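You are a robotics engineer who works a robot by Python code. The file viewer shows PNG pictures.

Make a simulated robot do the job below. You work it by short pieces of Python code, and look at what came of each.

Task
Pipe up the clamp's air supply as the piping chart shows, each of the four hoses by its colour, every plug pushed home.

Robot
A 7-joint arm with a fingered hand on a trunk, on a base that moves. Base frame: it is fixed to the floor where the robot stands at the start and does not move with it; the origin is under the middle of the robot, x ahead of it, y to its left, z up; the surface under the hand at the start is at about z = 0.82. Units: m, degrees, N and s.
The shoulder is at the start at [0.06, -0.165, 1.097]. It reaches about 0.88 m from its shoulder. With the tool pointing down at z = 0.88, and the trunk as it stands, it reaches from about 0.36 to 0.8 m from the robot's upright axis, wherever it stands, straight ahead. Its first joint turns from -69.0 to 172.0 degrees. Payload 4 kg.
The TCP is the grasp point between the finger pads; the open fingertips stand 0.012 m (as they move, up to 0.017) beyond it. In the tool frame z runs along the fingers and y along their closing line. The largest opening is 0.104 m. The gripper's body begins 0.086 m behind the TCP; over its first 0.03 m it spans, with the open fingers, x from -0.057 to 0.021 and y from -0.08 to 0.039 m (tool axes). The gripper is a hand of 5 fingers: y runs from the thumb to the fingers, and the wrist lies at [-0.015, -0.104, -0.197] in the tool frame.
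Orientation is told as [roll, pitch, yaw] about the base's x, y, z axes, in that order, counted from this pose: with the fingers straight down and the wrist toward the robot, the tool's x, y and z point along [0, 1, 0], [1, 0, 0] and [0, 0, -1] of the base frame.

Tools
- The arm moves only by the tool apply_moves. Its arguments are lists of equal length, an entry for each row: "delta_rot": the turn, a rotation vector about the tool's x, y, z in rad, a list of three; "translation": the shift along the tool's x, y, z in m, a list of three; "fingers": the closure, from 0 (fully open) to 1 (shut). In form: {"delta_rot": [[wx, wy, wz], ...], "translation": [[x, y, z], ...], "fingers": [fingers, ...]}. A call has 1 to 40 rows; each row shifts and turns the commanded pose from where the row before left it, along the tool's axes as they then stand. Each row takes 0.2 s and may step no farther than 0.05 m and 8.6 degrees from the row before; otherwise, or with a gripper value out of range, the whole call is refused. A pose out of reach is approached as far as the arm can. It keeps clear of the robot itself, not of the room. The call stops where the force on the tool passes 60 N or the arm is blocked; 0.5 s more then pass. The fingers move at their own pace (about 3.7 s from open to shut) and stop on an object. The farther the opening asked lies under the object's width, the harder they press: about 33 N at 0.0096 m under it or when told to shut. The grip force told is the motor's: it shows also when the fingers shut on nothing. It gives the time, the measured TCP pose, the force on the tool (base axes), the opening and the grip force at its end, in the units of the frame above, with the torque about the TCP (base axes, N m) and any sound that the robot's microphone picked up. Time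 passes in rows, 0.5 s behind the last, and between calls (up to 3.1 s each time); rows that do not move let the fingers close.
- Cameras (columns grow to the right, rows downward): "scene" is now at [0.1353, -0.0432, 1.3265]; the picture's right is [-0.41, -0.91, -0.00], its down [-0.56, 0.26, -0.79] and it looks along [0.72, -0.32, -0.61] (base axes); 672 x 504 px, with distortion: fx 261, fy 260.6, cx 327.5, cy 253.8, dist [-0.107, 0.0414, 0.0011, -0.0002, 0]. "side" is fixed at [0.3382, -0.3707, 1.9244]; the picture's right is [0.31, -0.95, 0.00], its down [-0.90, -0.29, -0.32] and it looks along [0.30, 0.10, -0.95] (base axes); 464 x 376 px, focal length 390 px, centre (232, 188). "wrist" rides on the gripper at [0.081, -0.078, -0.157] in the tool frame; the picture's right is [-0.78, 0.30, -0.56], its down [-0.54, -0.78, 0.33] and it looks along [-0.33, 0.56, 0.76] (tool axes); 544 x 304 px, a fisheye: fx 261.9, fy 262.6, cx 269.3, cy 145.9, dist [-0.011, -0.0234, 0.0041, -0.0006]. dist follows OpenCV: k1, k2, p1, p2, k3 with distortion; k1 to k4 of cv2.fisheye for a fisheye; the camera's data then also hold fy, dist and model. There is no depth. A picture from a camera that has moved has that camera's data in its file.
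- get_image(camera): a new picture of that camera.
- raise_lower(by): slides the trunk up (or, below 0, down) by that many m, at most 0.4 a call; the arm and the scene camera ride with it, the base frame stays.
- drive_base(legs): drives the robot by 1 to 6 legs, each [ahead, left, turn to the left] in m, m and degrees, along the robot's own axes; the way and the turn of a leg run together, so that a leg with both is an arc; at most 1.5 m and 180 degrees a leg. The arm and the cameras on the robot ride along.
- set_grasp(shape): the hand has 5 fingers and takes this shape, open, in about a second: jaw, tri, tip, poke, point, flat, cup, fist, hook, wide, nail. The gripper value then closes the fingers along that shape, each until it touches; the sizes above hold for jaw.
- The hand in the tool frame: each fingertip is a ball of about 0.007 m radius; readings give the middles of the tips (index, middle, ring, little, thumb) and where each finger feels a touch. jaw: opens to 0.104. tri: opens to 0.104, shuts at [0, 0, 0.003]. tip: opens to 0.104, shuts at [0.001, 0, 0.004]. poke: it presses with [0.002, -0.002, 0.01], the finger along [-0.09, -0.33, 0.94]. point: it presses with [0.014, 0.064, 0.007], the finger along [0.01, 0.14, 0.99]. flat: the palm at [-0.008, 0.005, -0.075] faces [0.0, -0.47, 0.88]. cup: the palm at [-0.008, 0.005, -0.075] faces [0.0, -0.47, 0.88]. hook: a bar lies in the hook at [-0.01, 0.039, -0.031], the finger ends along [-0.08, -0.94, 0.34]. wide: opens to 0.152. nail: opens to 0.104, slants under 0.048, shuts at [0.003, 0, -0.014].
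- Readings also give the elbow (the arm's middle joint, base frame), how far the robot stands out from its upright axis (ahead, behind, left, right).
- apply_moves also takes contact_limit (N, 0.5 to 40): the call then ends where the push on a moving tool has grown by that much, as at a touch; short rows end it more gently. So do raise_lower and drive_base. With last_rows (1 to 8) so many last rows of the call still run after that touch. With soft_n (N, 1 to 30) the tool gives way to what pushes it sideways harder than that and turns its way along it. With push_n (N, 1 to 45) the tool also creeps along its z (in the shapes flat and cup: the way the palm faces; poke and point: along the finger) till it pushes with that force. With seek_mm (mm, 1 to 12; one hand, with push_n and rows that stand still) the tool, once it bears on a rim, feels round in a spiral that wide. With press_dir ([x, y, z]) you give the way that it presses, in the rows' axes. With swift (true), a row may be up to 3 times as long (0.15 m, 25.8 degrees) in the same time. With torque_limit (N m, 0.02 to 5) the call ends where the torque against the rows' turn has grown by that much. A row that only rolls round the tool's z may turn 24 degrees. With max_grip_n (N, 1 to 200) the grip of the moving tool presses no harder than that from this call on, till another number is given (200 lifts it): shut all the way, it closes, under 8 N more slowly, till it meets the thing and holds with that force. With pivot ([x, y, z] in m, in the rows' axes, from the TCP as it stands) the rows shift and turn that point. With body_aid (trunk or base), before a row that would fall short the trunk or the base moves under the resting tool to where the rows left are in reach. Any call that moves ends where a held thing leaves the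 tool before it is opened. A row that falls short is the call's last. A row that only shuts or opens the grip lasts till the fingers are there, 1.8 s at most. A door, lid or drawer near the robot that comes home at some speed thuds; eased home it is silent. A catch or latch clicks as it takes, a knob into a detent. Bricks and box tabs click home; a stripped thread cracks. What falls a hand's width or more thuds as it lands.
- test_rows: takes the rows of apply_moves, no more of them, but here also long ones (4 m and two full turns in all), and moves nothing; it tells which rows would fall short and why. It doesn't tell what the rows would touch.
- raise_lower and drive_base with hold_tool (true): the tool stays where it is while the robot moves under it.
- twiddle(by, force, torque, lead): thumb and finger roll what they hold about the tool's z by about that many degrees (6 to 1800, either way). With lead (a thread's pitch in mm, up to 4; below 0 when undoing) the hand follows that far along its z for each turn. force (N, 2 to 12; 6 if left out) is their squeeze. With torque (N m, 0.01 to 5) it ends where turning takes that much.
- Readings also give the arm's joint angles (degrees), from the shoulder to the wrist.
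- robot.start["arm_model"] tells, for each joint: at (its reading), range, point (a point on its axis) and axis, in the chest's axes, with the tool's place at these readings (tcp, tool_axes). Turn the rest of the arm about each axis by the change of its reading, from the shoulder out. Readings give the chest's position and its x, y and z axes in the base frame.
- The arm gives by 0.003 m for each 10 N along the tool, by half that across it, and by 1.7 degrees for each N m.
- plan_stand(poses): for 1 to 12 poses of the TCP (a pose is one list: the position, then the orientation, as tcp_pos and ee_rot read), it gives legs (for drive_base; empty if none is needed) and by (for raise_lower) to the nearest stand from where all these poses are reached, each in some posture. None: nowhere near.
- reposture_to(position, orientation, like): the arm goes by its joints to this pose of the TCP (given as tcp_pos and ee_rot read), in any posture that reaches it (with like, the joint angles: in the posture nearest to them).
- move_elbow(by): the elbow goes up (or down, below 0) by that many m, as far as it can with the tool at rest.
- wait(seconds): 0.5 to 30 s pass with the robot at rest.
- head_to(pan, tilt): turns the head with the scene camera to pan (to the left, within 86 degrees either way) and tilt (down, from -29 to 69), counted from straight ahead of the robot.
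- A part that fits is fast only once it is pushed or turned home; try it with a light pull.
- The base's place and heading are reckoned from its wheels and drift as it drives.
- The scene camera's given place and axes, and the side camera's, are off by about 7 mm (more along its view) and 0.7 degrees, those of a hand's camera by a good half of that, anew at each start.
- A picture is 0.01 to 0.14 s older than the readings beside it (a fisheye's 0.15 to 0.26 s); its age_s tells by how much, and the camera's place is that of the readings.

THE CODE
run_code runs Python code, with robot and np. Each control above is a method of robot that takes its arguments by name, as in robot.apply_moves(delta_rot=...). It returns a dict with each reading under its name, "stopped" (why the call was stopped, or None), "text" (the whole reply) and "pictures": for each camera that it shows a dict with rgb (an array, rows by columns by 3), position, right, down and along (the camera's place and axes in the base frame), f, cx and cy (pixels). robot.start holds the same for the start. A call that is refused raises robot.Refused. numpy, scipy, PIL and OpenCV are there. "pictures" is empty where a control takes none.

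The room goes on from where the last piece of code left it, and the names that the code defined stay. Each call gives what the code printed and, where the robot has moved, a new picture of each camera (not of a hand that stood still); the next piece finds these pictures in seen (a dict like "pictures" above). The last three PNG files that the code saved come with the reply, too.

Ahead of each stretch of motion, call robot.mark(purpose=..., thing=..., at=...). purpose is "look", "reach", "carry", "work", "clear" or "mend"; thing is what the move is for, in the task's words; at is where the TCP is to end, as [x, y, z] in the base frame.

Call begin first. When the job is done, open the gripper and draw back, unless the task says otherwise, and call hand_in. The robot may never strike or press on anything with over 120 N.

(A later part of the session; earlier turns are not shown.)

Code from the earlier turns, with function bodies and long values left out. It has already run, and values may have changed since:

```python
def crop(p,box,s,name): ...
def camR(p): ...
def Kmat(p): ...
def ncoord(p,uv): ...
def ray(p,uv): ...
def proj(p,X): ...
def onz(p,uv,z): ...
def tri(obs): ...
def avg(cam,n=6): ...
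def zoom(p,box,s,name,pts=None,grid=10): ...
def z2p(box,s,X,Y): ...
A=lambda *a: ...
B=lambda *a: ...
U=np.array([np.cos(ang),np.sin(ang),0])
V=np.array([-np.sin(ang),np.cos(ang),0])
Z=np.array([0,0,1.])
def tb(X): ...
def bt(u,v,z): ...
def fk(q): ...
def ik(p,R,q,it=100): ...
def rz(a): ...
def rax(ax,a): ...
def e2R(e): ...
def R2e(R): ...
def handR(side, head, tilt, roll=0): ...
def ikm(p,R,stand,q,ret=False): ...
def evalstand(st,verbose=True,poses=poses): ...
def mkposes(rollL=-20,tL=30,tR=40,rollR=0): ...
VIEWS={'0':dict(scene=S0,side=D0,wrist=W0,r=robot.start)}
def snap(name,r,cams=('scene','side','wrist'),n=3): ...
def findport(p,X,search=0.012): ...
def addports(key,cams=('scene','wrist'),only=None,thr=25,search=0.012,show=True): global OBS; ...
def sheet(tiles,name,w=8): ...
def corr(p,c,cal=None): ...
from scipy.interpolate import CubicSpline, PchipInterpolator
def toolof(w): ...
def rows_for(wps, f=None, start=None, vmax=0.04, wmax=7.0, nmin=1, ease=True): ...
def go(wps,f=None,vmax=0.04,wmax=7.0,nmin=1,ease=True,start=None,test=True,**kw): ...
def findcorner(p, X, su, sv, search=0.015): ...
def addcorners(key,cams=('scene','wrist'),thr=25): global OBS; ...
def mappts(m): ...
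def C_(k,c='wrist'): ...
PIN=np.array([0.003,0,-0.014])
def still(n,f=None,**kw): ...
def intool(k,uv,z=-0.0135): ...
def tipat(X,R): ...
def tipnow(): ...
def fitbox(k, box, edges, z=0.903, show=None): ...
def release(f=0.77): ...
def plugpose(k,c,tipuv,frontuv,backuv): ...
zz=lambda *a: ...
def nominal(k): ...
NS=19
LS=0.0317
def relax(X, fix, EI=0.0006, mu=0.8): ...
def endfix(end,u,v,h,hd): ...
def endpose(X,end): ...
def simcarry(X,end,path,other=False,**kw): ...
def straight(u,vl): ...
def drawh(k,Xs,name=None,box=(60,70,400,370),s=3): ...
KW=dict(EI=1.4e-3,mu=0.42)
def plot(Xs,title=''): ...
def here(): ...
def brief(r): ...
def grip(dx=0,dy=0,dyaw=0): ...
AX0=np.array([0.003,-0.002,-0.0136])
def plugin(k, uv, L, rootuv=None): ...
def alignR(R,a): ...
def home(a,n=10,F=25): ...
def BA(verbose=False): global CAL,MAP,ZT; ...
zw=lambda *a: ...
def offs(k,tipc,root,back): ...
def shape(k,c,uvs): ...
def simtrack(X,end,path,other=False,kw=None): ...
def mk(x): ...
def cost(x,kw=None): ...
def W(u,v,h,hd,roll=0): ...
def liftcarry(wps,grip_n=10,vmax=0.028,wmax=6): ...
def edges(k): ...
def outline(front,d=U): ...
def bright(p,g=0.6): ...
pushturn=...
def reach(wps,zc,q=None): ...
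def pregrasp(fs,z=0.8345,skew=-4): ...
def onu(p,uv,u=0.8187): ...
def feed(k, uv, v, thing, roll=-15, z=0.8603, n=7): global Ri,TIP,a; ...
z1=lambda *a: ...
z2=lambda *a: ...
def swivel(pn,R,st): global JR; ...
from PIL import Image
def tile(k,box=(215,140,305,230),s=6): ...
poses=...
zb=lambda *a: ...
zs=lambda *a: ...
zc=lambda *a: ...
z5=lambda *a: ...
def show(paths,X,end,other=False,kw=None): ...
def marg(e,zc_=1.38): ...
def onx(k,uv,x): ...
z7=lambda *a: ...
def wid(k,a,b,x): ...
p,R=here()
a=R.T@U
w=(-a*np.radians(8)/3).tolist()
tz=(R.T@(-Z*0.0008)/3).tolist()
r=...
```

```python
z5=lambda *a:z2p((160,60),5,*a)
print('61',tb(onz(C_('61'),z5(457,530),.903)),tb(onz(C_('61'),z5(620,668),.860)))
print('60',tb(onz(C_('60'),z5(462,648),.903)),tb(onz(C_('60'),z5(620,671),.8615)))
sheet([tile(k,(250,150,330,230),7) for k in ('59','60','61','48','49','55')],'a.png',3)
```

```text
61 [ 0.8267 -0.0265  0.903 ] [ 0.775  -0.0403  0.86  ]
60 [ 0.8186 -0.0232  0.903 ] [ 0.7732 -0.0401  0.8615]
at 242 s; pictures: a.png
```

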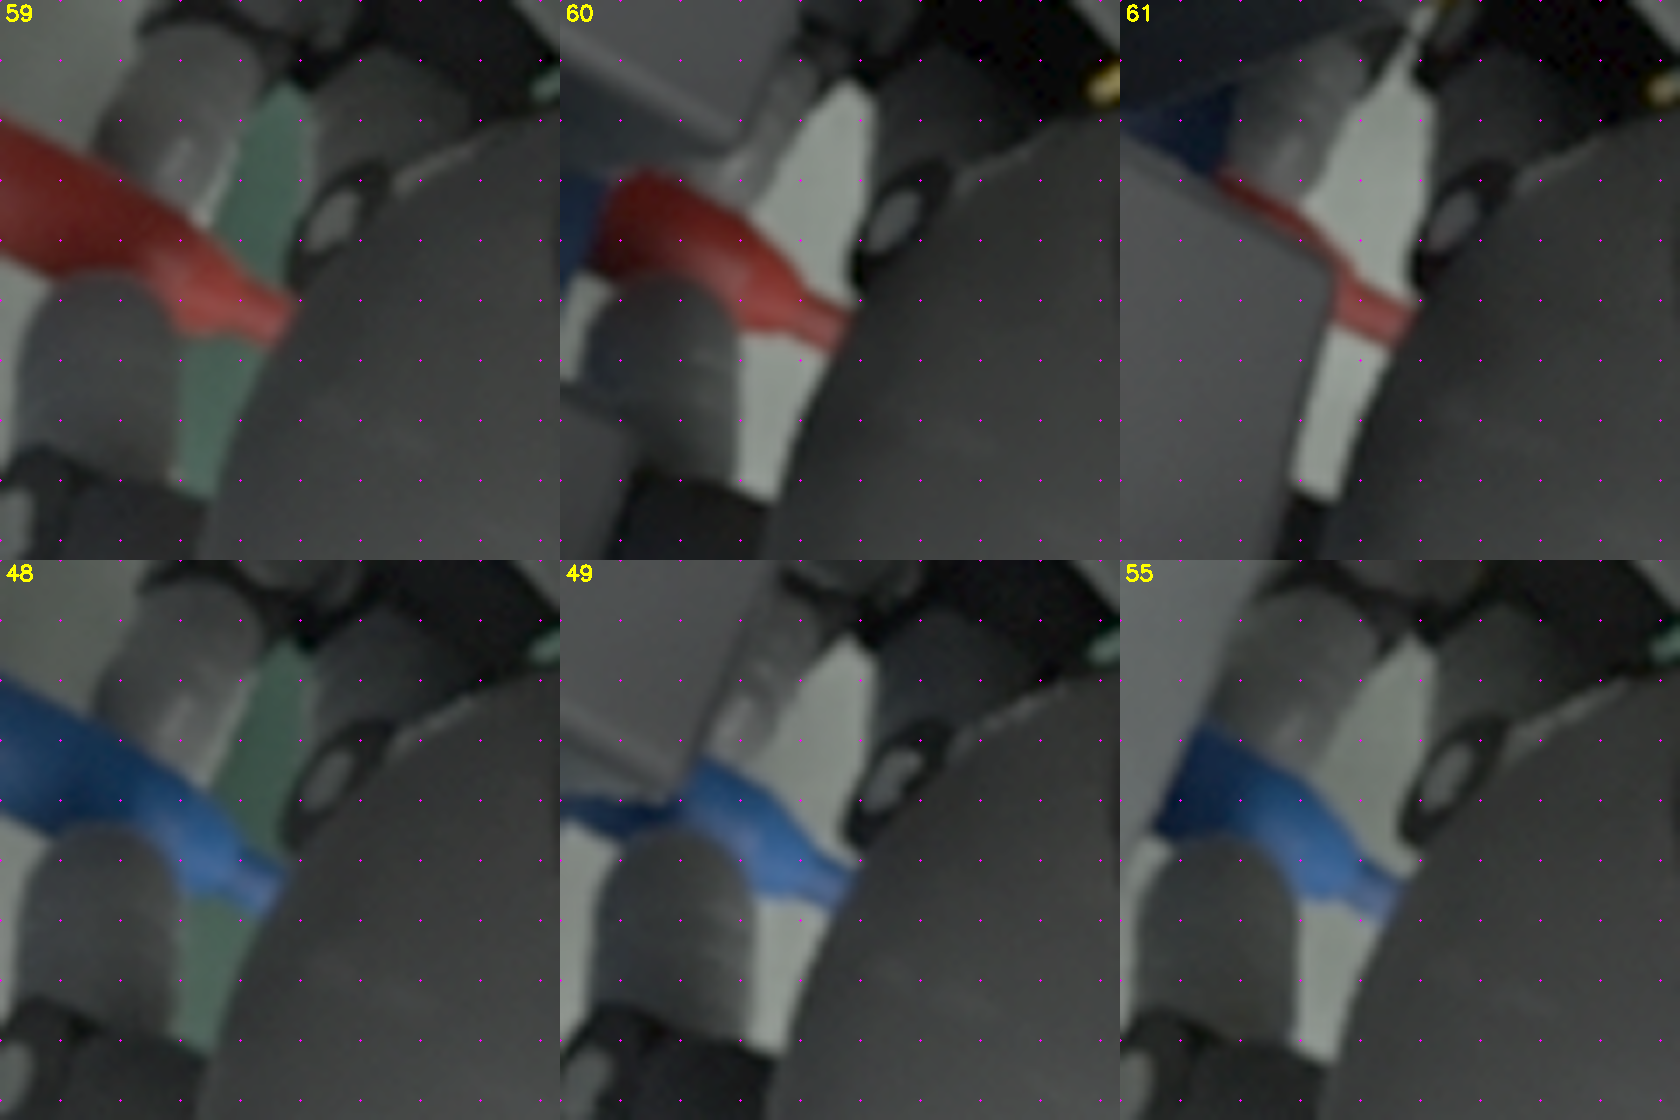

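```python
a=here()[1].T@U
r=still(5,push_n=7,seek_mm=2.0,press_dir=a.tolist(),max_grip_n=12);t=tipnow();print('F',tb(r['contact_force']),'T',tb(r['wrist_torque']))
snap('62',r,cams=('wrist',))
zoom(bright(VIEWS['62']['wrist']),(160,60,360,280),5,'a.png')
```

```text
clock: 259.0; ee_rot: [-3.0, 3.8, -109.6]; contact_force: [-2.8, 0.8, -1.9]; mean force: [-4.96, 1.13, -0.36]; wrist_torque: [-0.01, -0.03, 0.01]; grip_width: 0.0062; gripper_force: 12.1; fingertips: [[0.0045, 0.0103, -0.0136], [-0.0092, -0.0019, -0.0583], [-0.0255, -0.0048, -0.0647], [-0.0363, -0.006, -0.0698], [0.0009, -0.0117, -0.0161]]; touch: [[0.0044, 0.0062, -0.013], -, -, -, [0.0021, -0.0071, -0.0141]]; joint angles: [39.5, 14.5, -37.5, 49.1, 8.1, -100.8, 125.4]; joints allow a turn about the tool's z of: [20.0, -130.0]; the tool went since the first touch: [0.006, -0.0009, 0.0026]; chest position: [0.2005, 0.0063, 1.3808]
  pinch uvz [ 0.7964 -0.0398  0.8624] elbow uvz [ 0.523 -0.101  1.134]
  tip [ 0.8299 -0.0387  0.8619]
F [-2.9115  0.0582 -1.9   ] T [-0.002  -0.0316  0.01  ]
at 259 s; pictures: scene, wrist, side, a.png
```

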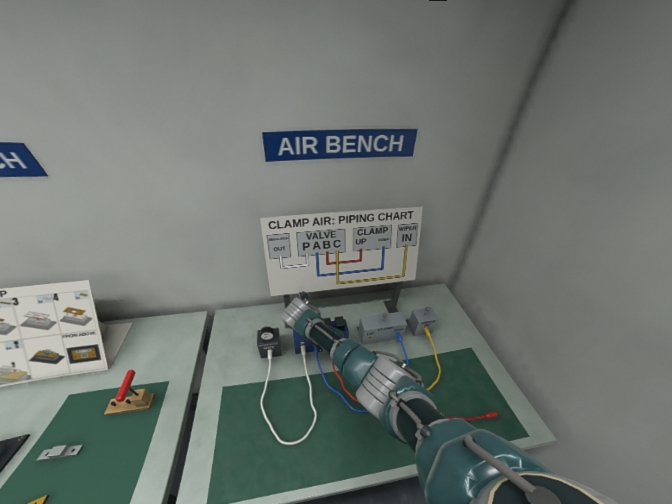

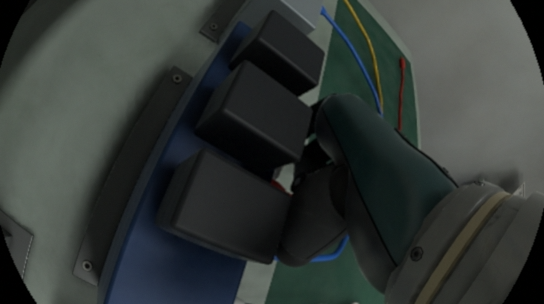

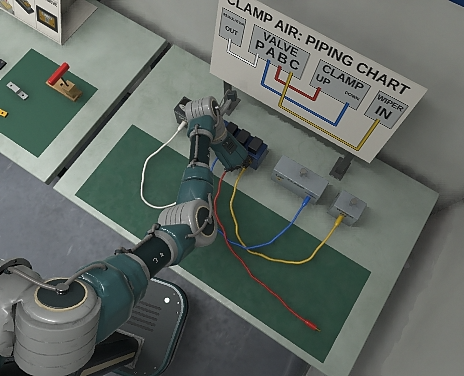

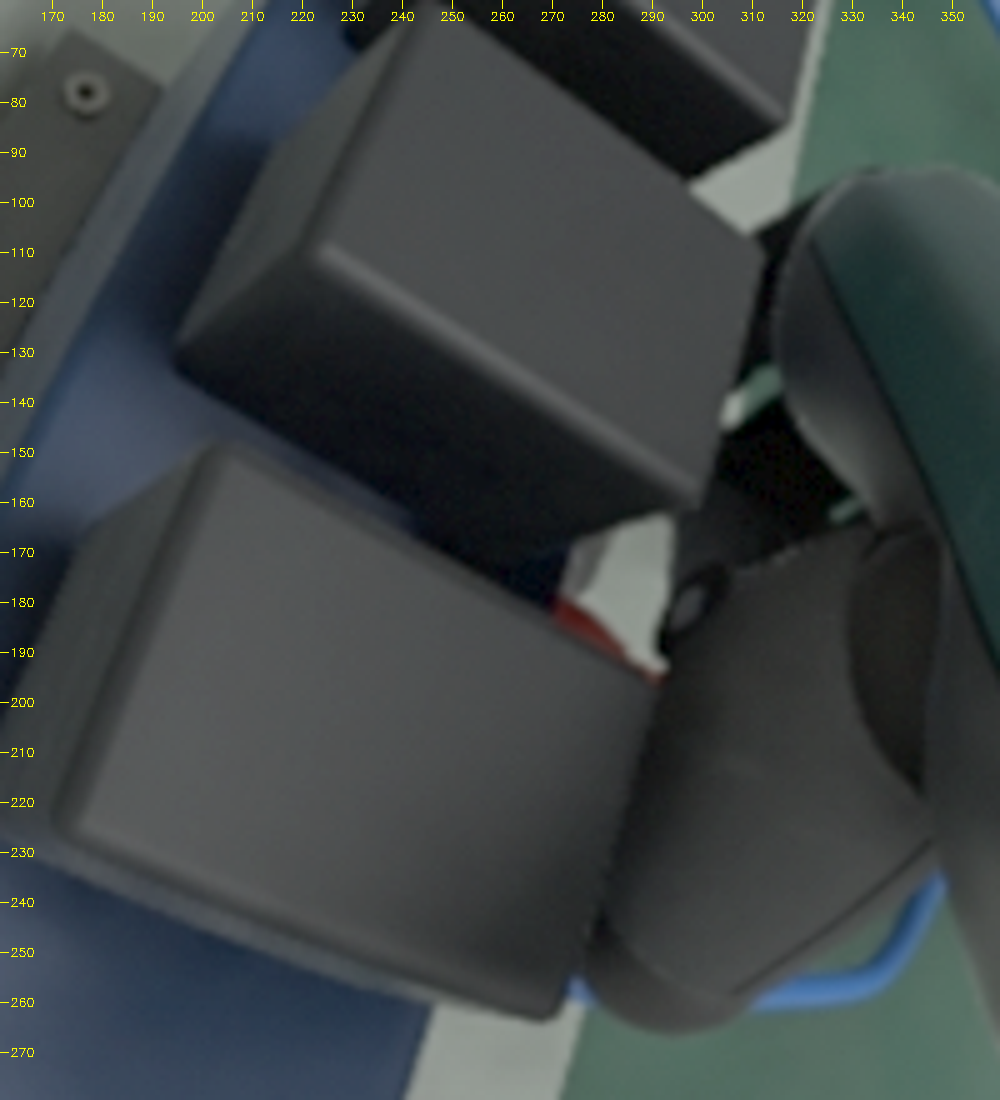

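```python
r,ok=pushturn(22,10,-3.5,0.002,-0.0014,m=6);print(ok)
snap('63',r,n=6)
zoom(bright(VIEWS['63']['wrist']),(160,60,360,280),5,'a.png')
zoom(VIEWS['63']['side'],(270,295,350,355),14,'b.png')
zoom(VIEWS['63']['scene'],(440,385,520,445),14,'c.png')
```

```text
clock: 261.4; ee_rot: [-2.5, 3.6, -113.3]; contact_force: [-20.8, 4.7, 0.8]; mean force: [-20.06, 3.82, 2.03]; wrist_torque: [-0.15, -0.78, 0.03]; grip_width: 0.0054; gripper_force: 22.1; fingertips: [[0.0032, 0.0102, -0.0137], [-0.0092, -0.0019, -0.0583], [-0.0255, -0.0048, -0.0647], [-0.0363, -0.006, -0.0698], [-0.0015, -0.011, -0.016]]; touch: [[0.0028, 0.006, -0.0115], -, -, -, [-0.0024, -0.0053, -0.0139]]; joint angles: [43.1, 11.7, -36.5, 40.2, 7.7, -98.0, 127.0]; joints allow a turn about the tool's z of: [10.0, -130.0]; chest position: [0.1945, 0.0083, 1.3791]; heard: snap
  pinch uvz [ 0.8052 -0.0401  0.8612] elbow uvz [ 0.535 -0.079  1.146]
  tip [ 0.8388 -0.0411  0.8609]
  F [-21.3  -0.8   0.8] T [ 0.05 -0.79  0.03]
clock: 263.1; ee_rot: [-3.1, 3.8, -113.1]; contact_force: [5.4, -0.6, -2.4]; mean force: [7.56, -1.53, -2.76]; wrist_torque: [0.0, 0.06, 0.05]; grip_width: 0.0053; gripper_force: 11.8; fingertips: [[0.0032, 0.0102, -0.0137], [-0.0092, -0.0019, -0.0583], [-0.0255, -0.0048, -0.0647], [-0.0363, -0.006, -0.0698], [0.0023, -0.0125, -0.0155]]; touch: [[-0.0001, 0.0052, -0.0101], -, -, -, [0.003, -0.0071, -0.0127]]; joint angles: [40.6, 13.4, -36.0, 46.6, 7.8, -101.3, 127.2]; joints allow a turn about the tool's z of: [20.0, -130.0]; chest position: [0.2001, 0.0058, 1.38]
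  pinch uvz [ 0.8004 -0.0404  0.8633] elbow uvz [ 0.527 -0.09   1.139]
  tip [ 0.8339 -0.0413  0.8626]
  F [ 5.4  0.8 -2.4]
True
at 263 s; pictures: scene, wrist, side, a.png, b.png, c.png
```

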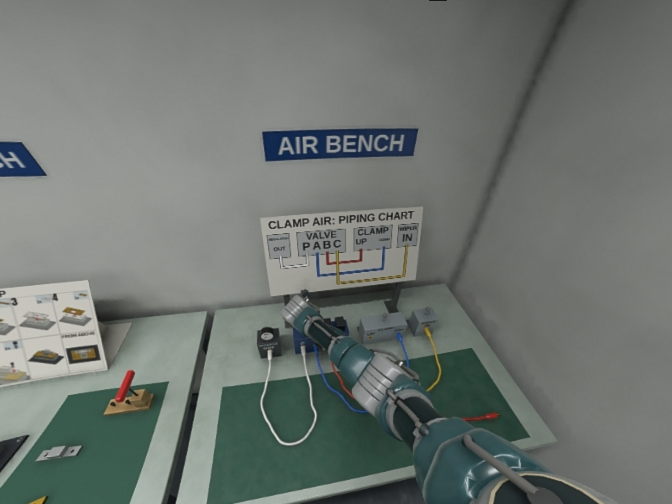

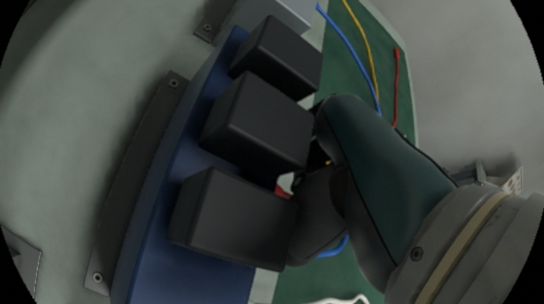

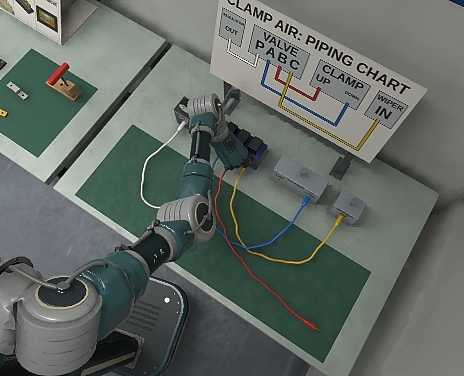

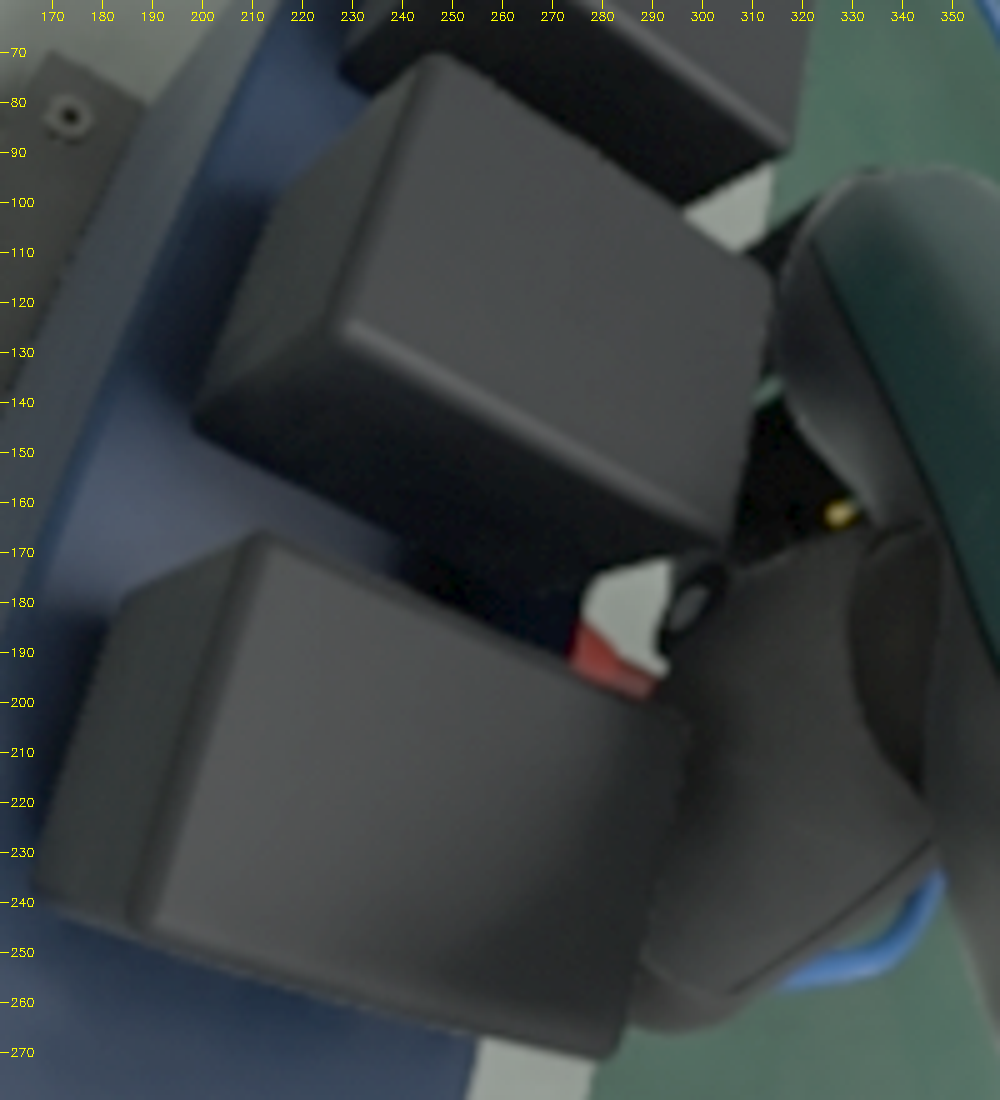

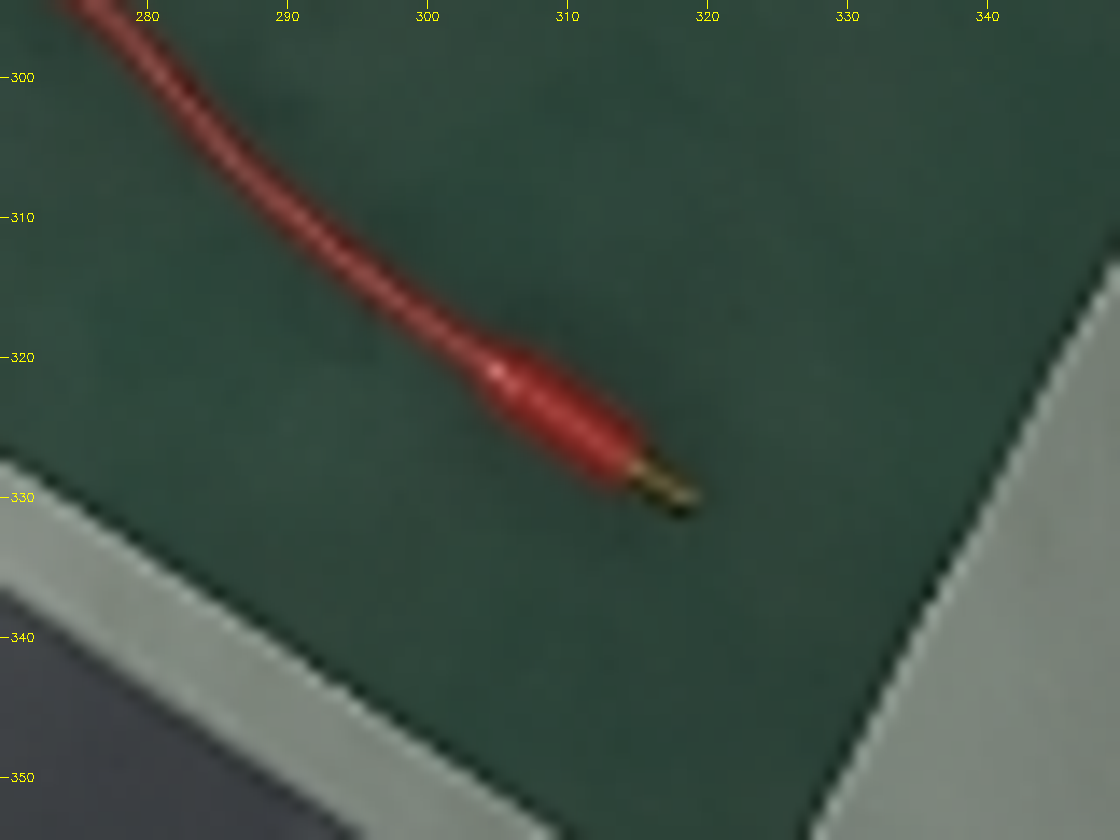

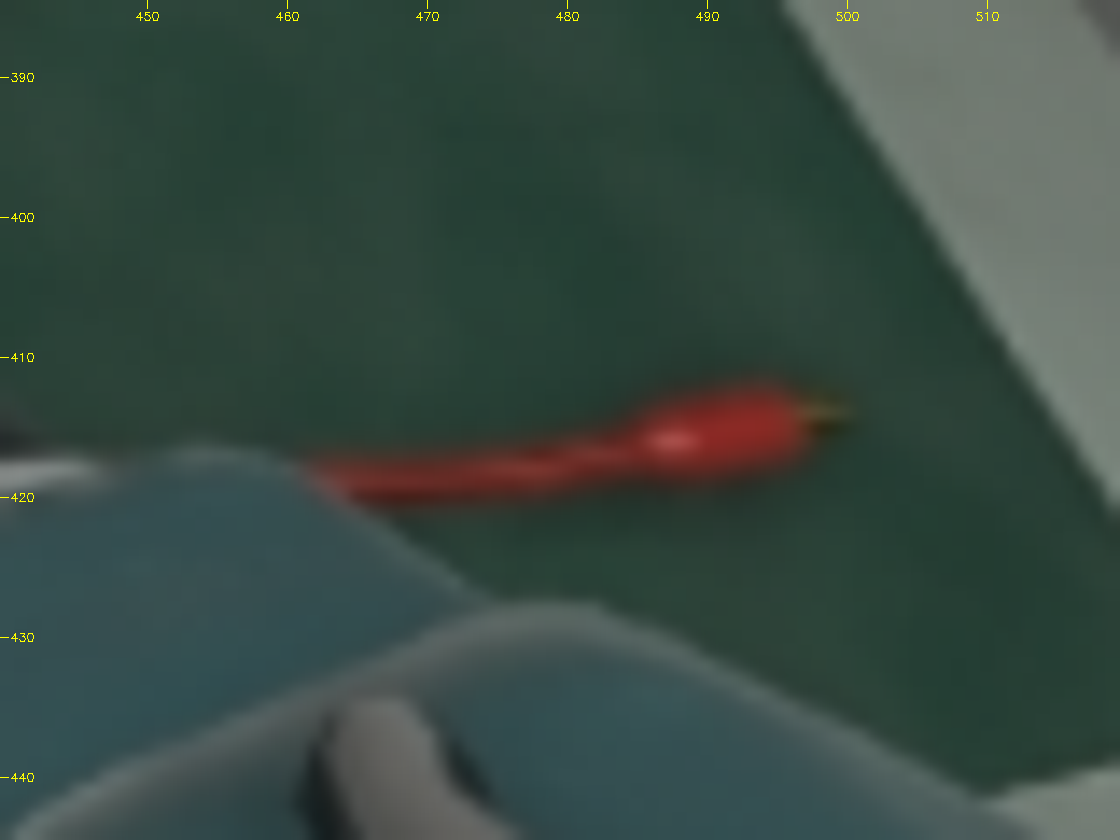

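```python
zs=lambda *a:z2p((270,295),14,*a);zc=lambda *a:z2p((440,385),14,*a)
f1=plugpose('63','side',zs(698,505),zs(630,465),zs(478,362))
f2=plugpose('63','scene',zc(852,411),zc(797,420),zc(635,452))
gR,RgR=pregrasp([f1,f2]);gR=gR-0.001*V+0.001*Z;print(tb(gR),marg([*tb(gR),(f1[2]+f2[2])/2]))
wR=[W(.745,-0.08,.085,-18,-3),W(.585,-.38,.06,-72),(gR+Z*0.02,RgR),(gR,RgR)]
p,R=here();g0=gR.copy();g0[2]=0.825
w=[(p+R@(PIN+[-0.012,0,-0.022]),R)]+wR+[(g0,RgR),(g0+Z*0.018,RgR),W(.55,-.45,.05,-85),W(.66,-.35,.11,-52),W(.745,-.2,.085,-10,-8),poses['UP']]
rows=rows_for(w,0.77,vmax=0.045,wmax=7.5,ease=False);print(len(rows['fingers']),robot.test_rows(**rows)['text'][:300])
```

```text
front [ 0.5236 -0.4735  0.8265] head -89.5 stem 0.0143 body 0.0334
front [ 0.523  -0.4759  0.8265] head -92.0 stem 0.0125 body 0.0371
[ 0.5223 -0.4566  0.8355] [11, 7]
29 every row is in reach
fingertips at the last pose, as now bent (base frame): [[0.726, -0.391, 0.856], [0.715, -0.386, 0.904], [0.701, -0.379, 0.91], [0.689, -0.374, 0.915], [0.733, -0.371, 0.864]]
at 263 s; pictures: scene, wrist, side
```

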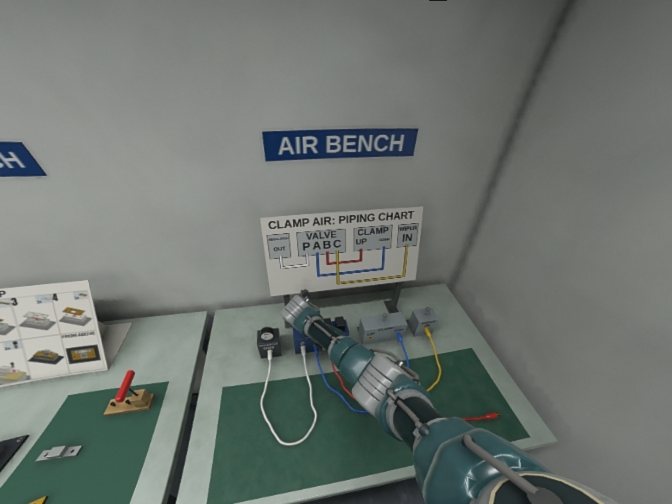

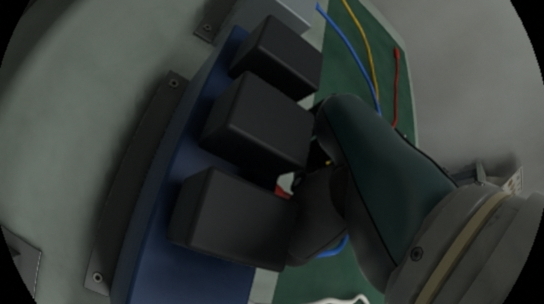

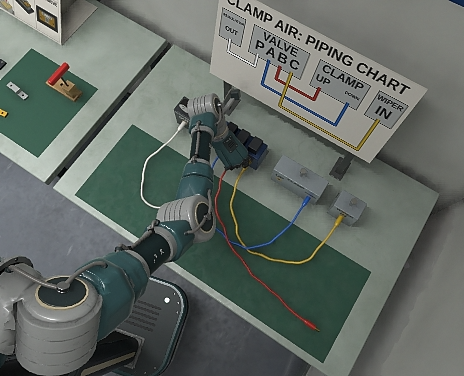

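```python
release(0.85)
robot.mark(purpose='reach',thing='red hose, right plug',at=(gR-RgR@PIN).tolist())
r=go(wR,f=0.77)
snap('64',r)
zoom(bright(VIEWS['64']['wrist']),(200,120,340,260),8,'a.png',nominal('64'))
zoom(VIEWS['64']['side'],(100,100,400,370),4,'b.png')
```

```text
clock: 266.1; ee_rot: [-3.1, 3.8, -113.1]; contact_force: [0.6, 0.4, 0.6]; wrist_torque: [-0.01, 0.0, -0.02]; grip_width: 0.0165; gripper_force: 0.0; fingertips: [[0.0029, 0.0155, -0.0135], [-0.0093, -0.0036, -0.0516], [-0.025, -0.006, -0.0603], [-0.0368, -0.0065, -0.0659], [0.0019, -0.0156, -0.0151]]; joint angles: [38.2, 15.7, -35.0, 55.6, 8.1, -107.2, 127.4]; joints allow a turn about the tool's z of: [40.0, -130.0]; chest position: [0.1986, 0.0065, 1.3799]
  pinch uvz [ 0.7887 -0.0415  0.8861] elbow uvz [ 0.517 -0.107  1.131]
14 rows
clock: 270.2; ee_rot: [-0.2, 0.1, 160.6]; contact_force: [-0.5, 0.0, -0.1]; wrist_torque: [-0.03, 0.01, 0.03]; grip_width: 0.025; gripper_force: 0.0; fingertips: [[0.0026, 0.0197, -0.0138], [-0.0088, -0.0019, -0.0474], [-0.0252, -0.0068, -0.0553], [-0.0363, -0.0072, -0.0619], [0.0032, -0.0199, -0.0156]]; joint angles: [-5.1, 55.1, -6.1, 53.5, 59.9, -97.6, 170.7]; joints allow a turn about the tool's z of: [40.0, -170.0]; chest position: [0.196, 0.0033, 1.3798]
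  pinch uvz [ 0.519  -0.457   0.8359] elbow uvz [ 0.358 -0.357  1.182]
  err mm [-3.4 -0.4  0.4] deg [ 0.26 -0.08 -0.09]
at 270 s; pictures: scene, wrist, side, a.png, b.png
```

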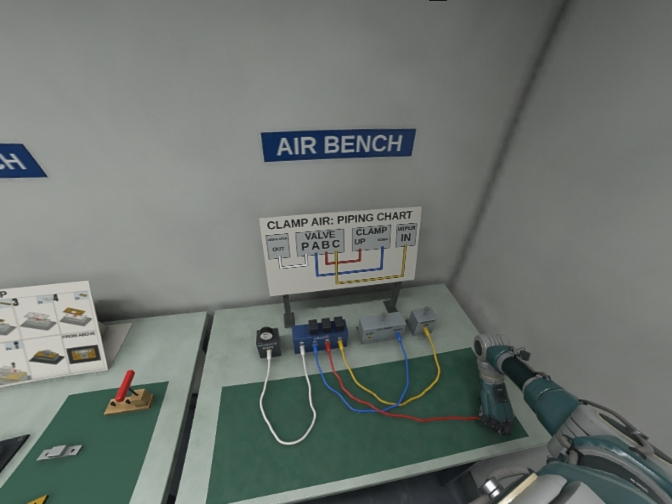

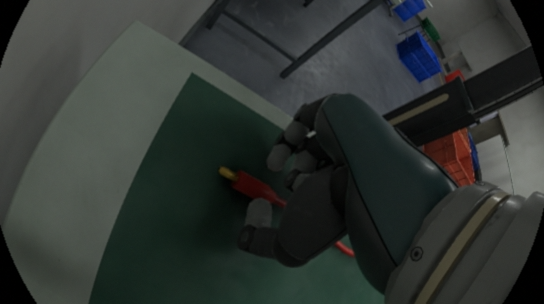

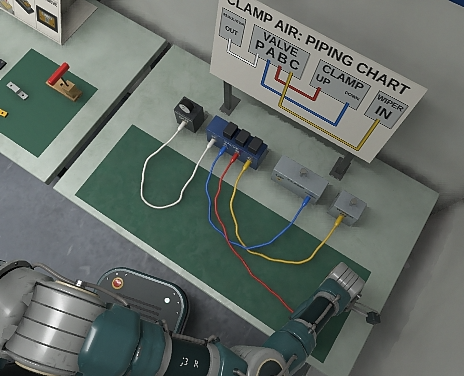

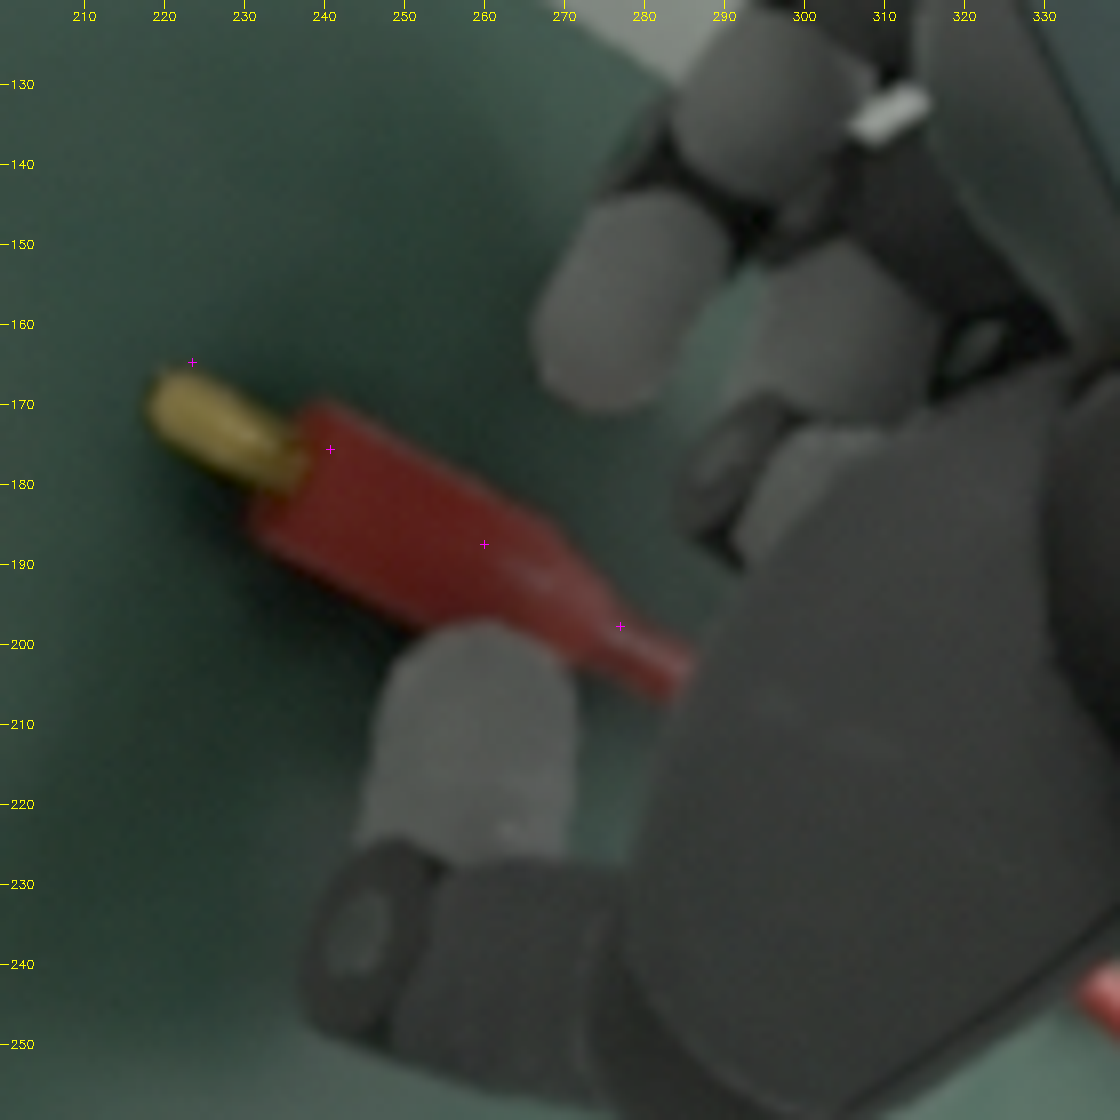

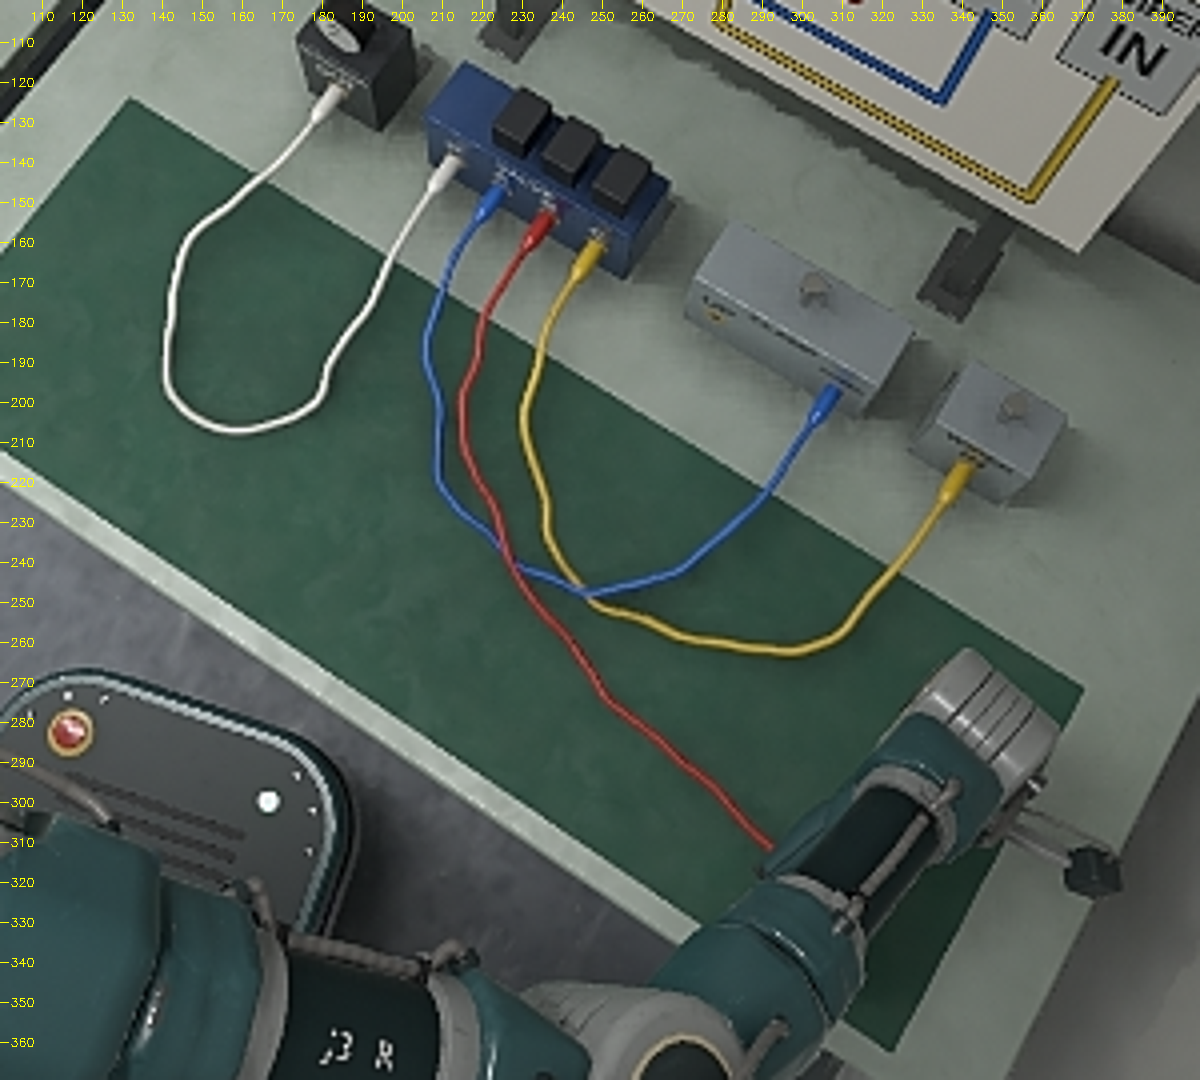

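```python
o=offs('64',(181,406),(287,466),(605,644))
r=grip(o[0]-0.0006,o[1],0)
snap('65',r)
zs=lambda *a:z2p((100,100),4,*a)
pts=[(547,215),(527,250),(484,320),(462,400),(466,450),(495,510),(515,570),(570,640),(610,702),(715,785),(772,848)]
hs=[.86,.86,.845,.828]+[.824,.826,.83]+[.824]*4
Pb=np.array([tb(onz(C_('64','side'),zs(*u),h)) for u,h in zip(pts,hs)]+[[.5235,-.44,.824],[.5235,-.475,.824]]);s=np.r_[0,np.cumsum(np.linalg.norm(np.diff(Pb,axis=0),axis=1))];print(s[-1])
Xb=PchipInterpolator(s,Pb)(np.linspace(0,s[-1],NS+1));Xb[:,2]-=0.8241
Xb[0]=[0.8187,-0.04,0.036];Xb[1]=[0.8187-LS,-0.04,0.036];Xb=relax(Xb,{0:Xb[0],1:Xb[1]},**KW)
E_=(.80,-.184,.036,0)
paths={'a':[(.545,-.45,.05,-82),(.66,-.35,.11,-48),(.745,-.2,.085,-6),E_],
       'b':[(.545,-.45,.05,-82),(.66,-.33,.11,-40),(.745,-.195,.085,-4),E_]}
res=show(paths,Xb,'R',other=True);Image.open('a.png').save('d.png')
zoom(bright(VIEWS['65']['wrist']),(200,120,340,260),8,'a.png',nominal('65'))
```

```text
[[ 0.0338 -0.005  -0.0049]
 [ 0.023  -0.0046 -0.0049]
 [-0.012  -0.0033 -0.0047]]
(np.float64(0.0015319240475864492), np.float64(-0.0028817299027670187), np.float64(2.0736664503243682))
clock: 271.0; ee_rot: [-0.2, 0.1, 160.5]; contact_force: [0.4, -0.1, -0.8]; wrist_torque: [-0.01, 0.0, -0.03]; grip_width: 0.025; gripper_force: 0.1; fingertips: [[0.0026, 0.0197, -0.0138], [-0.0088, -0.0019, -0.0474], [-0.0252, -0.0068, -0.0553], [-0.0363, -0.0072, -0.0619], [0.0032, -0.0199, -0.0156]]; joint angles: [-2.5, 54.0, -7.5, 50.3, 58.6, -96.9, 169.4]; joints allow a turn about the tool's z of: [40.0, -170.0]; chest position: [0.1962, 0.0032, 1.3798]
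  pinch uvz [ 0.522  -0.4573  0.8277] elbow uvz [ 0.369 -0.349  1.175]
clock: 272.1; ee_rot: [-0.1, 0.1, 160.6]; contact_force: [-1.4, 0.5, 4.1]; mean force: [-0.64, -0.05, 2.02]; wrist_torque: [0.02, 0.08, 0.01]; grip_width: 0.0252; gripper_force: 0.1; fingertips: [[0.002, 0.0187, -0.014], [-0.0088, -0.0019, -0.0474], [-0.0252, -0.0068, -0.0553], [-0.0363, -0.0072, -0.0619], [0.0032, -0.0199, -0.0156]]; touch: [[0.0052, 0.0153, -0.0067], -, -, -, -]; joint angles: [-1.9, 53.8, -7.8, 49.5, 58.2, -96.7, 169.0]; joints allow a turn about the tool's z of: [30.0, -170.0]; chest position: [0.1965, 0.0037, 1.3801]
  pinch uvz [ 0.522  -0.4573  0.8268] elbow uvz [ 0.367 -0.348  1.177]
clock: 274.1; ee_rot: [-0.1, 0.1, 160.6]; contact_force: [-0.6, -0.8, 2.7]; mean force: [-0.09, 0.09, 2.36]; wrist_torque: [0.0, 0.01, 0.03]; grip_width: 0.009; gripper_force: 5.2; fingertips: [[0.0029, 0.0104, -0.0144], [-0.0081, -0.0031, -0.0548], [-0.025, -0.0072, -0.0617], [-0.0369, -0.0071, -0.0679], [0.002, -0.0129, -0.015]]; touch: [[0.0045, 0.0094, -0.0107], -, -, -, [0.0024, -0.0074, -0.014]]; joint angles: [-2.1, 53.8, -7.6, 49.8, 58.3, -96.7, 169.2]; joints allow a turn about the tool's z of: [30.0, -170.0]; chest position: [0.1967, 0.0034, 1.3801]
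  pinch uvz [ 0.5222 -0.4574  0.8271] elbow uvz [ 0.37  -0.346  1.18 ]
0.6148064627870742
at 274 s; pictures: scene, wrist, side, d.png, a.png
```

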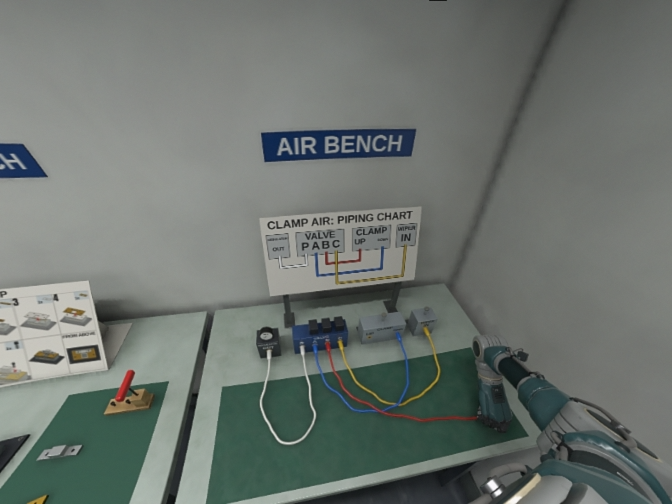

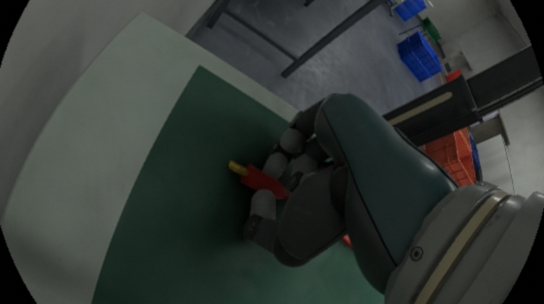

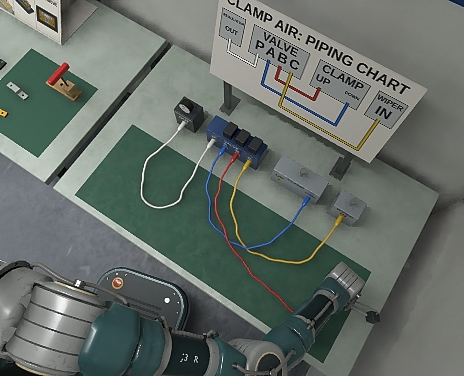

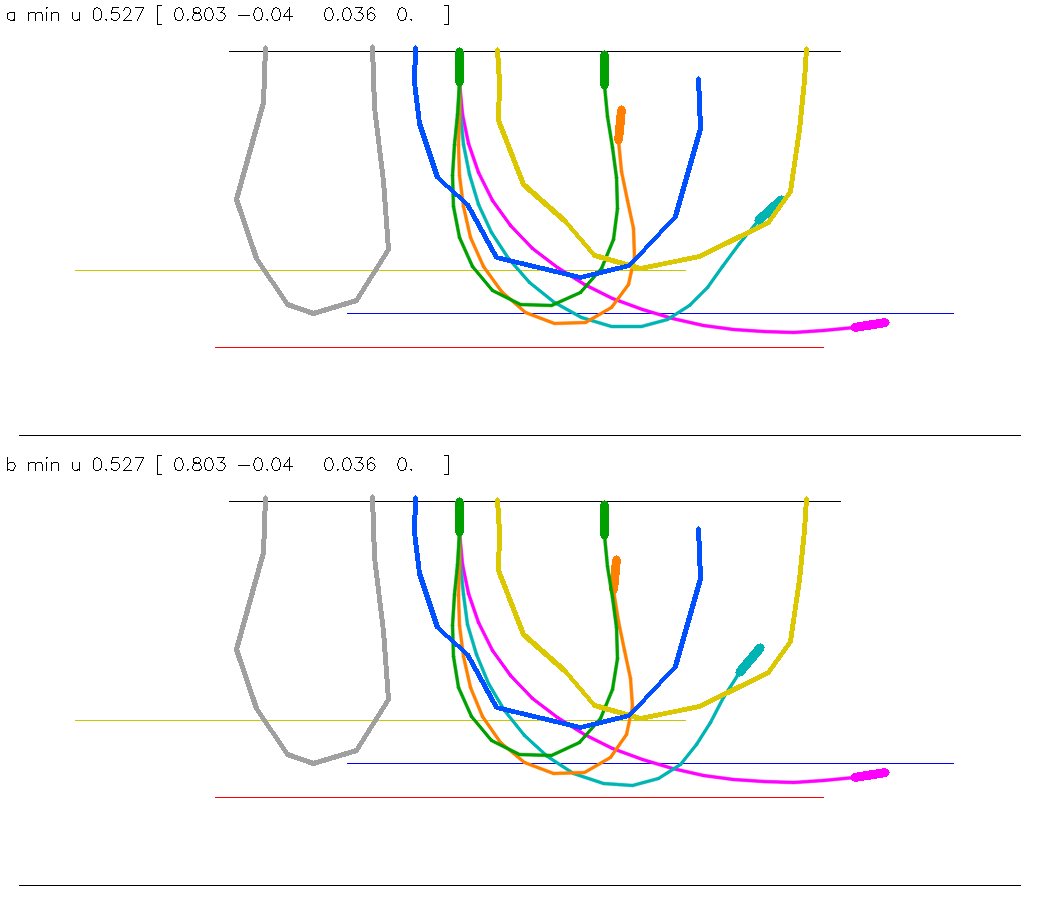

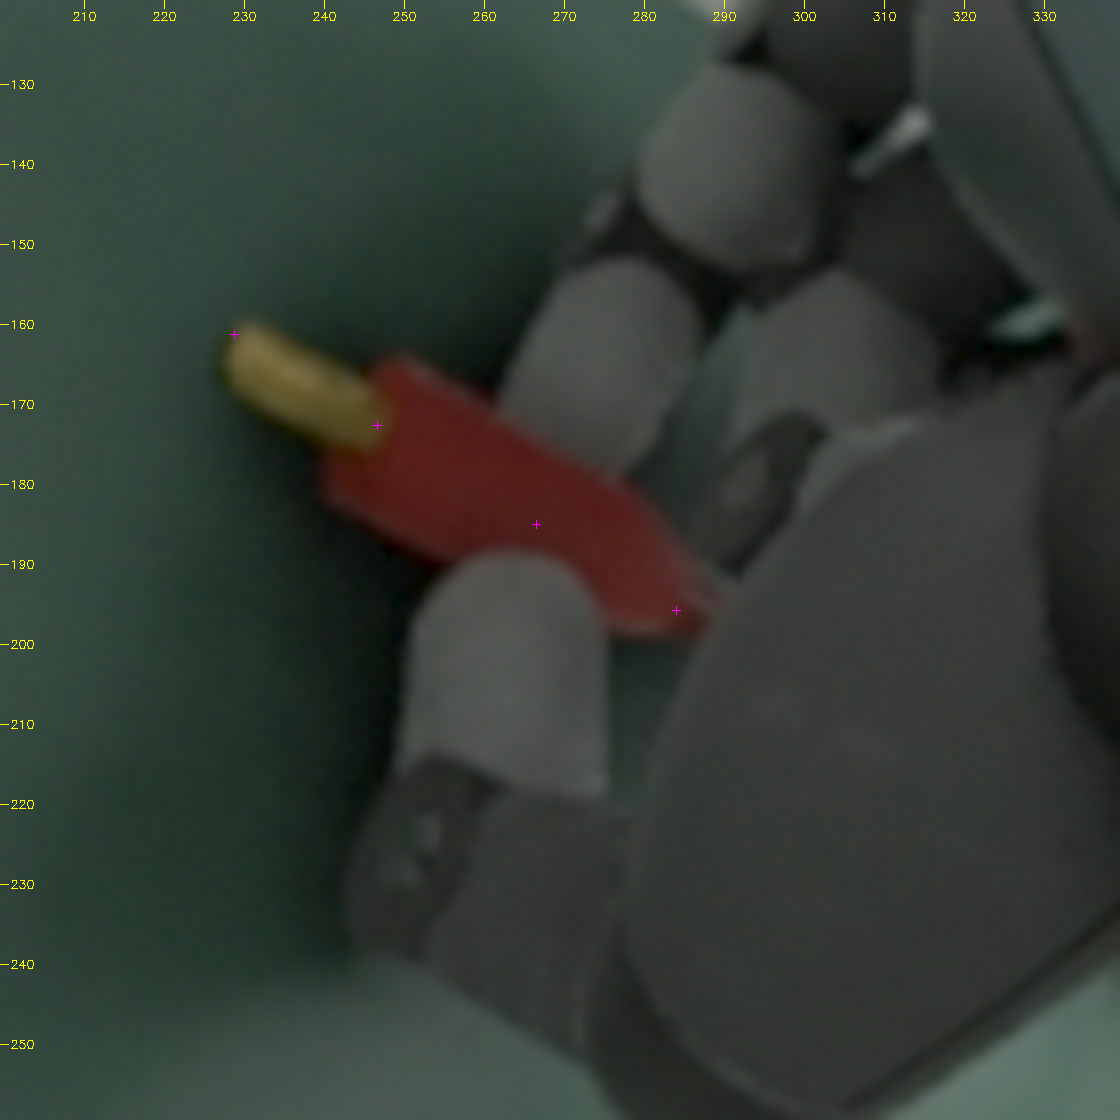

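```python
t0=intool('65',zw(257,358),-0.0136);L=t0[0]-0.003;print(t0,L)
TIP=np.array([0.035,-0.003,-0.0136]);Ri=handR(1,-2.5,0,-15)
end=tipat(bt(0.801,-0.1838,0.861),Ri)
robot.mark(purpose='carry',thing='red hose, right plug to clamp UP',at=(end[0]-Ri@PIN).tolist())
r=liftcarry([W(.548,-.45,.05,-84),W(.66,-.35,.11,-51),W(.745,-.2,.085,-9,-9),end],9)
snap('66',r)
zoom(bright(VIEWS['66']['wrist']),(200,120,340,260),8,'a.png')
zoom(bright(VIEWS['66']['wrist']),(40,0,380,304),4,'b.png')
```

```text
[ 0.032  -0.0019 -0.0136] 0.02900598868204646
20 rows
clock: 278.6; ee_rot: [0.7, 14.9, -107.1]; contact_force: [0.3, 0.5, 0.1]; wrist_torque: [-0.02, -0.02, -0.04]; grip_width: 0.0076; gripper_force: 8.7; fingertips: [[0.0045, 0.0098, -0.0144], [-0.0078, -0.002, -0.0575], [-0.0248, -0.0037, -0.0654], [-0.0372, -0.0059, -0.0704], [0.002, -0.0129, -0.015]]; touch: [[0.0044, 0.005, -0.0128], -, -, -, [0.0026, -0.007, -0.0142]]; joint angles: [27.5, 42.6, -40.8, 71.4, 32.1, -87.2, 124.7]; joints allow a turn about the tool's z of: [60.0, -100.0]; chest position: [0.2001, 0.0037, 1.379]
  pinch uvz [ 0.7688 -0.1864  0.86  ] elbow uvz [ 0.472 -0.265  1.159]
at 279 s; pictures: scene, wrist, side, a.png, b.png
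```

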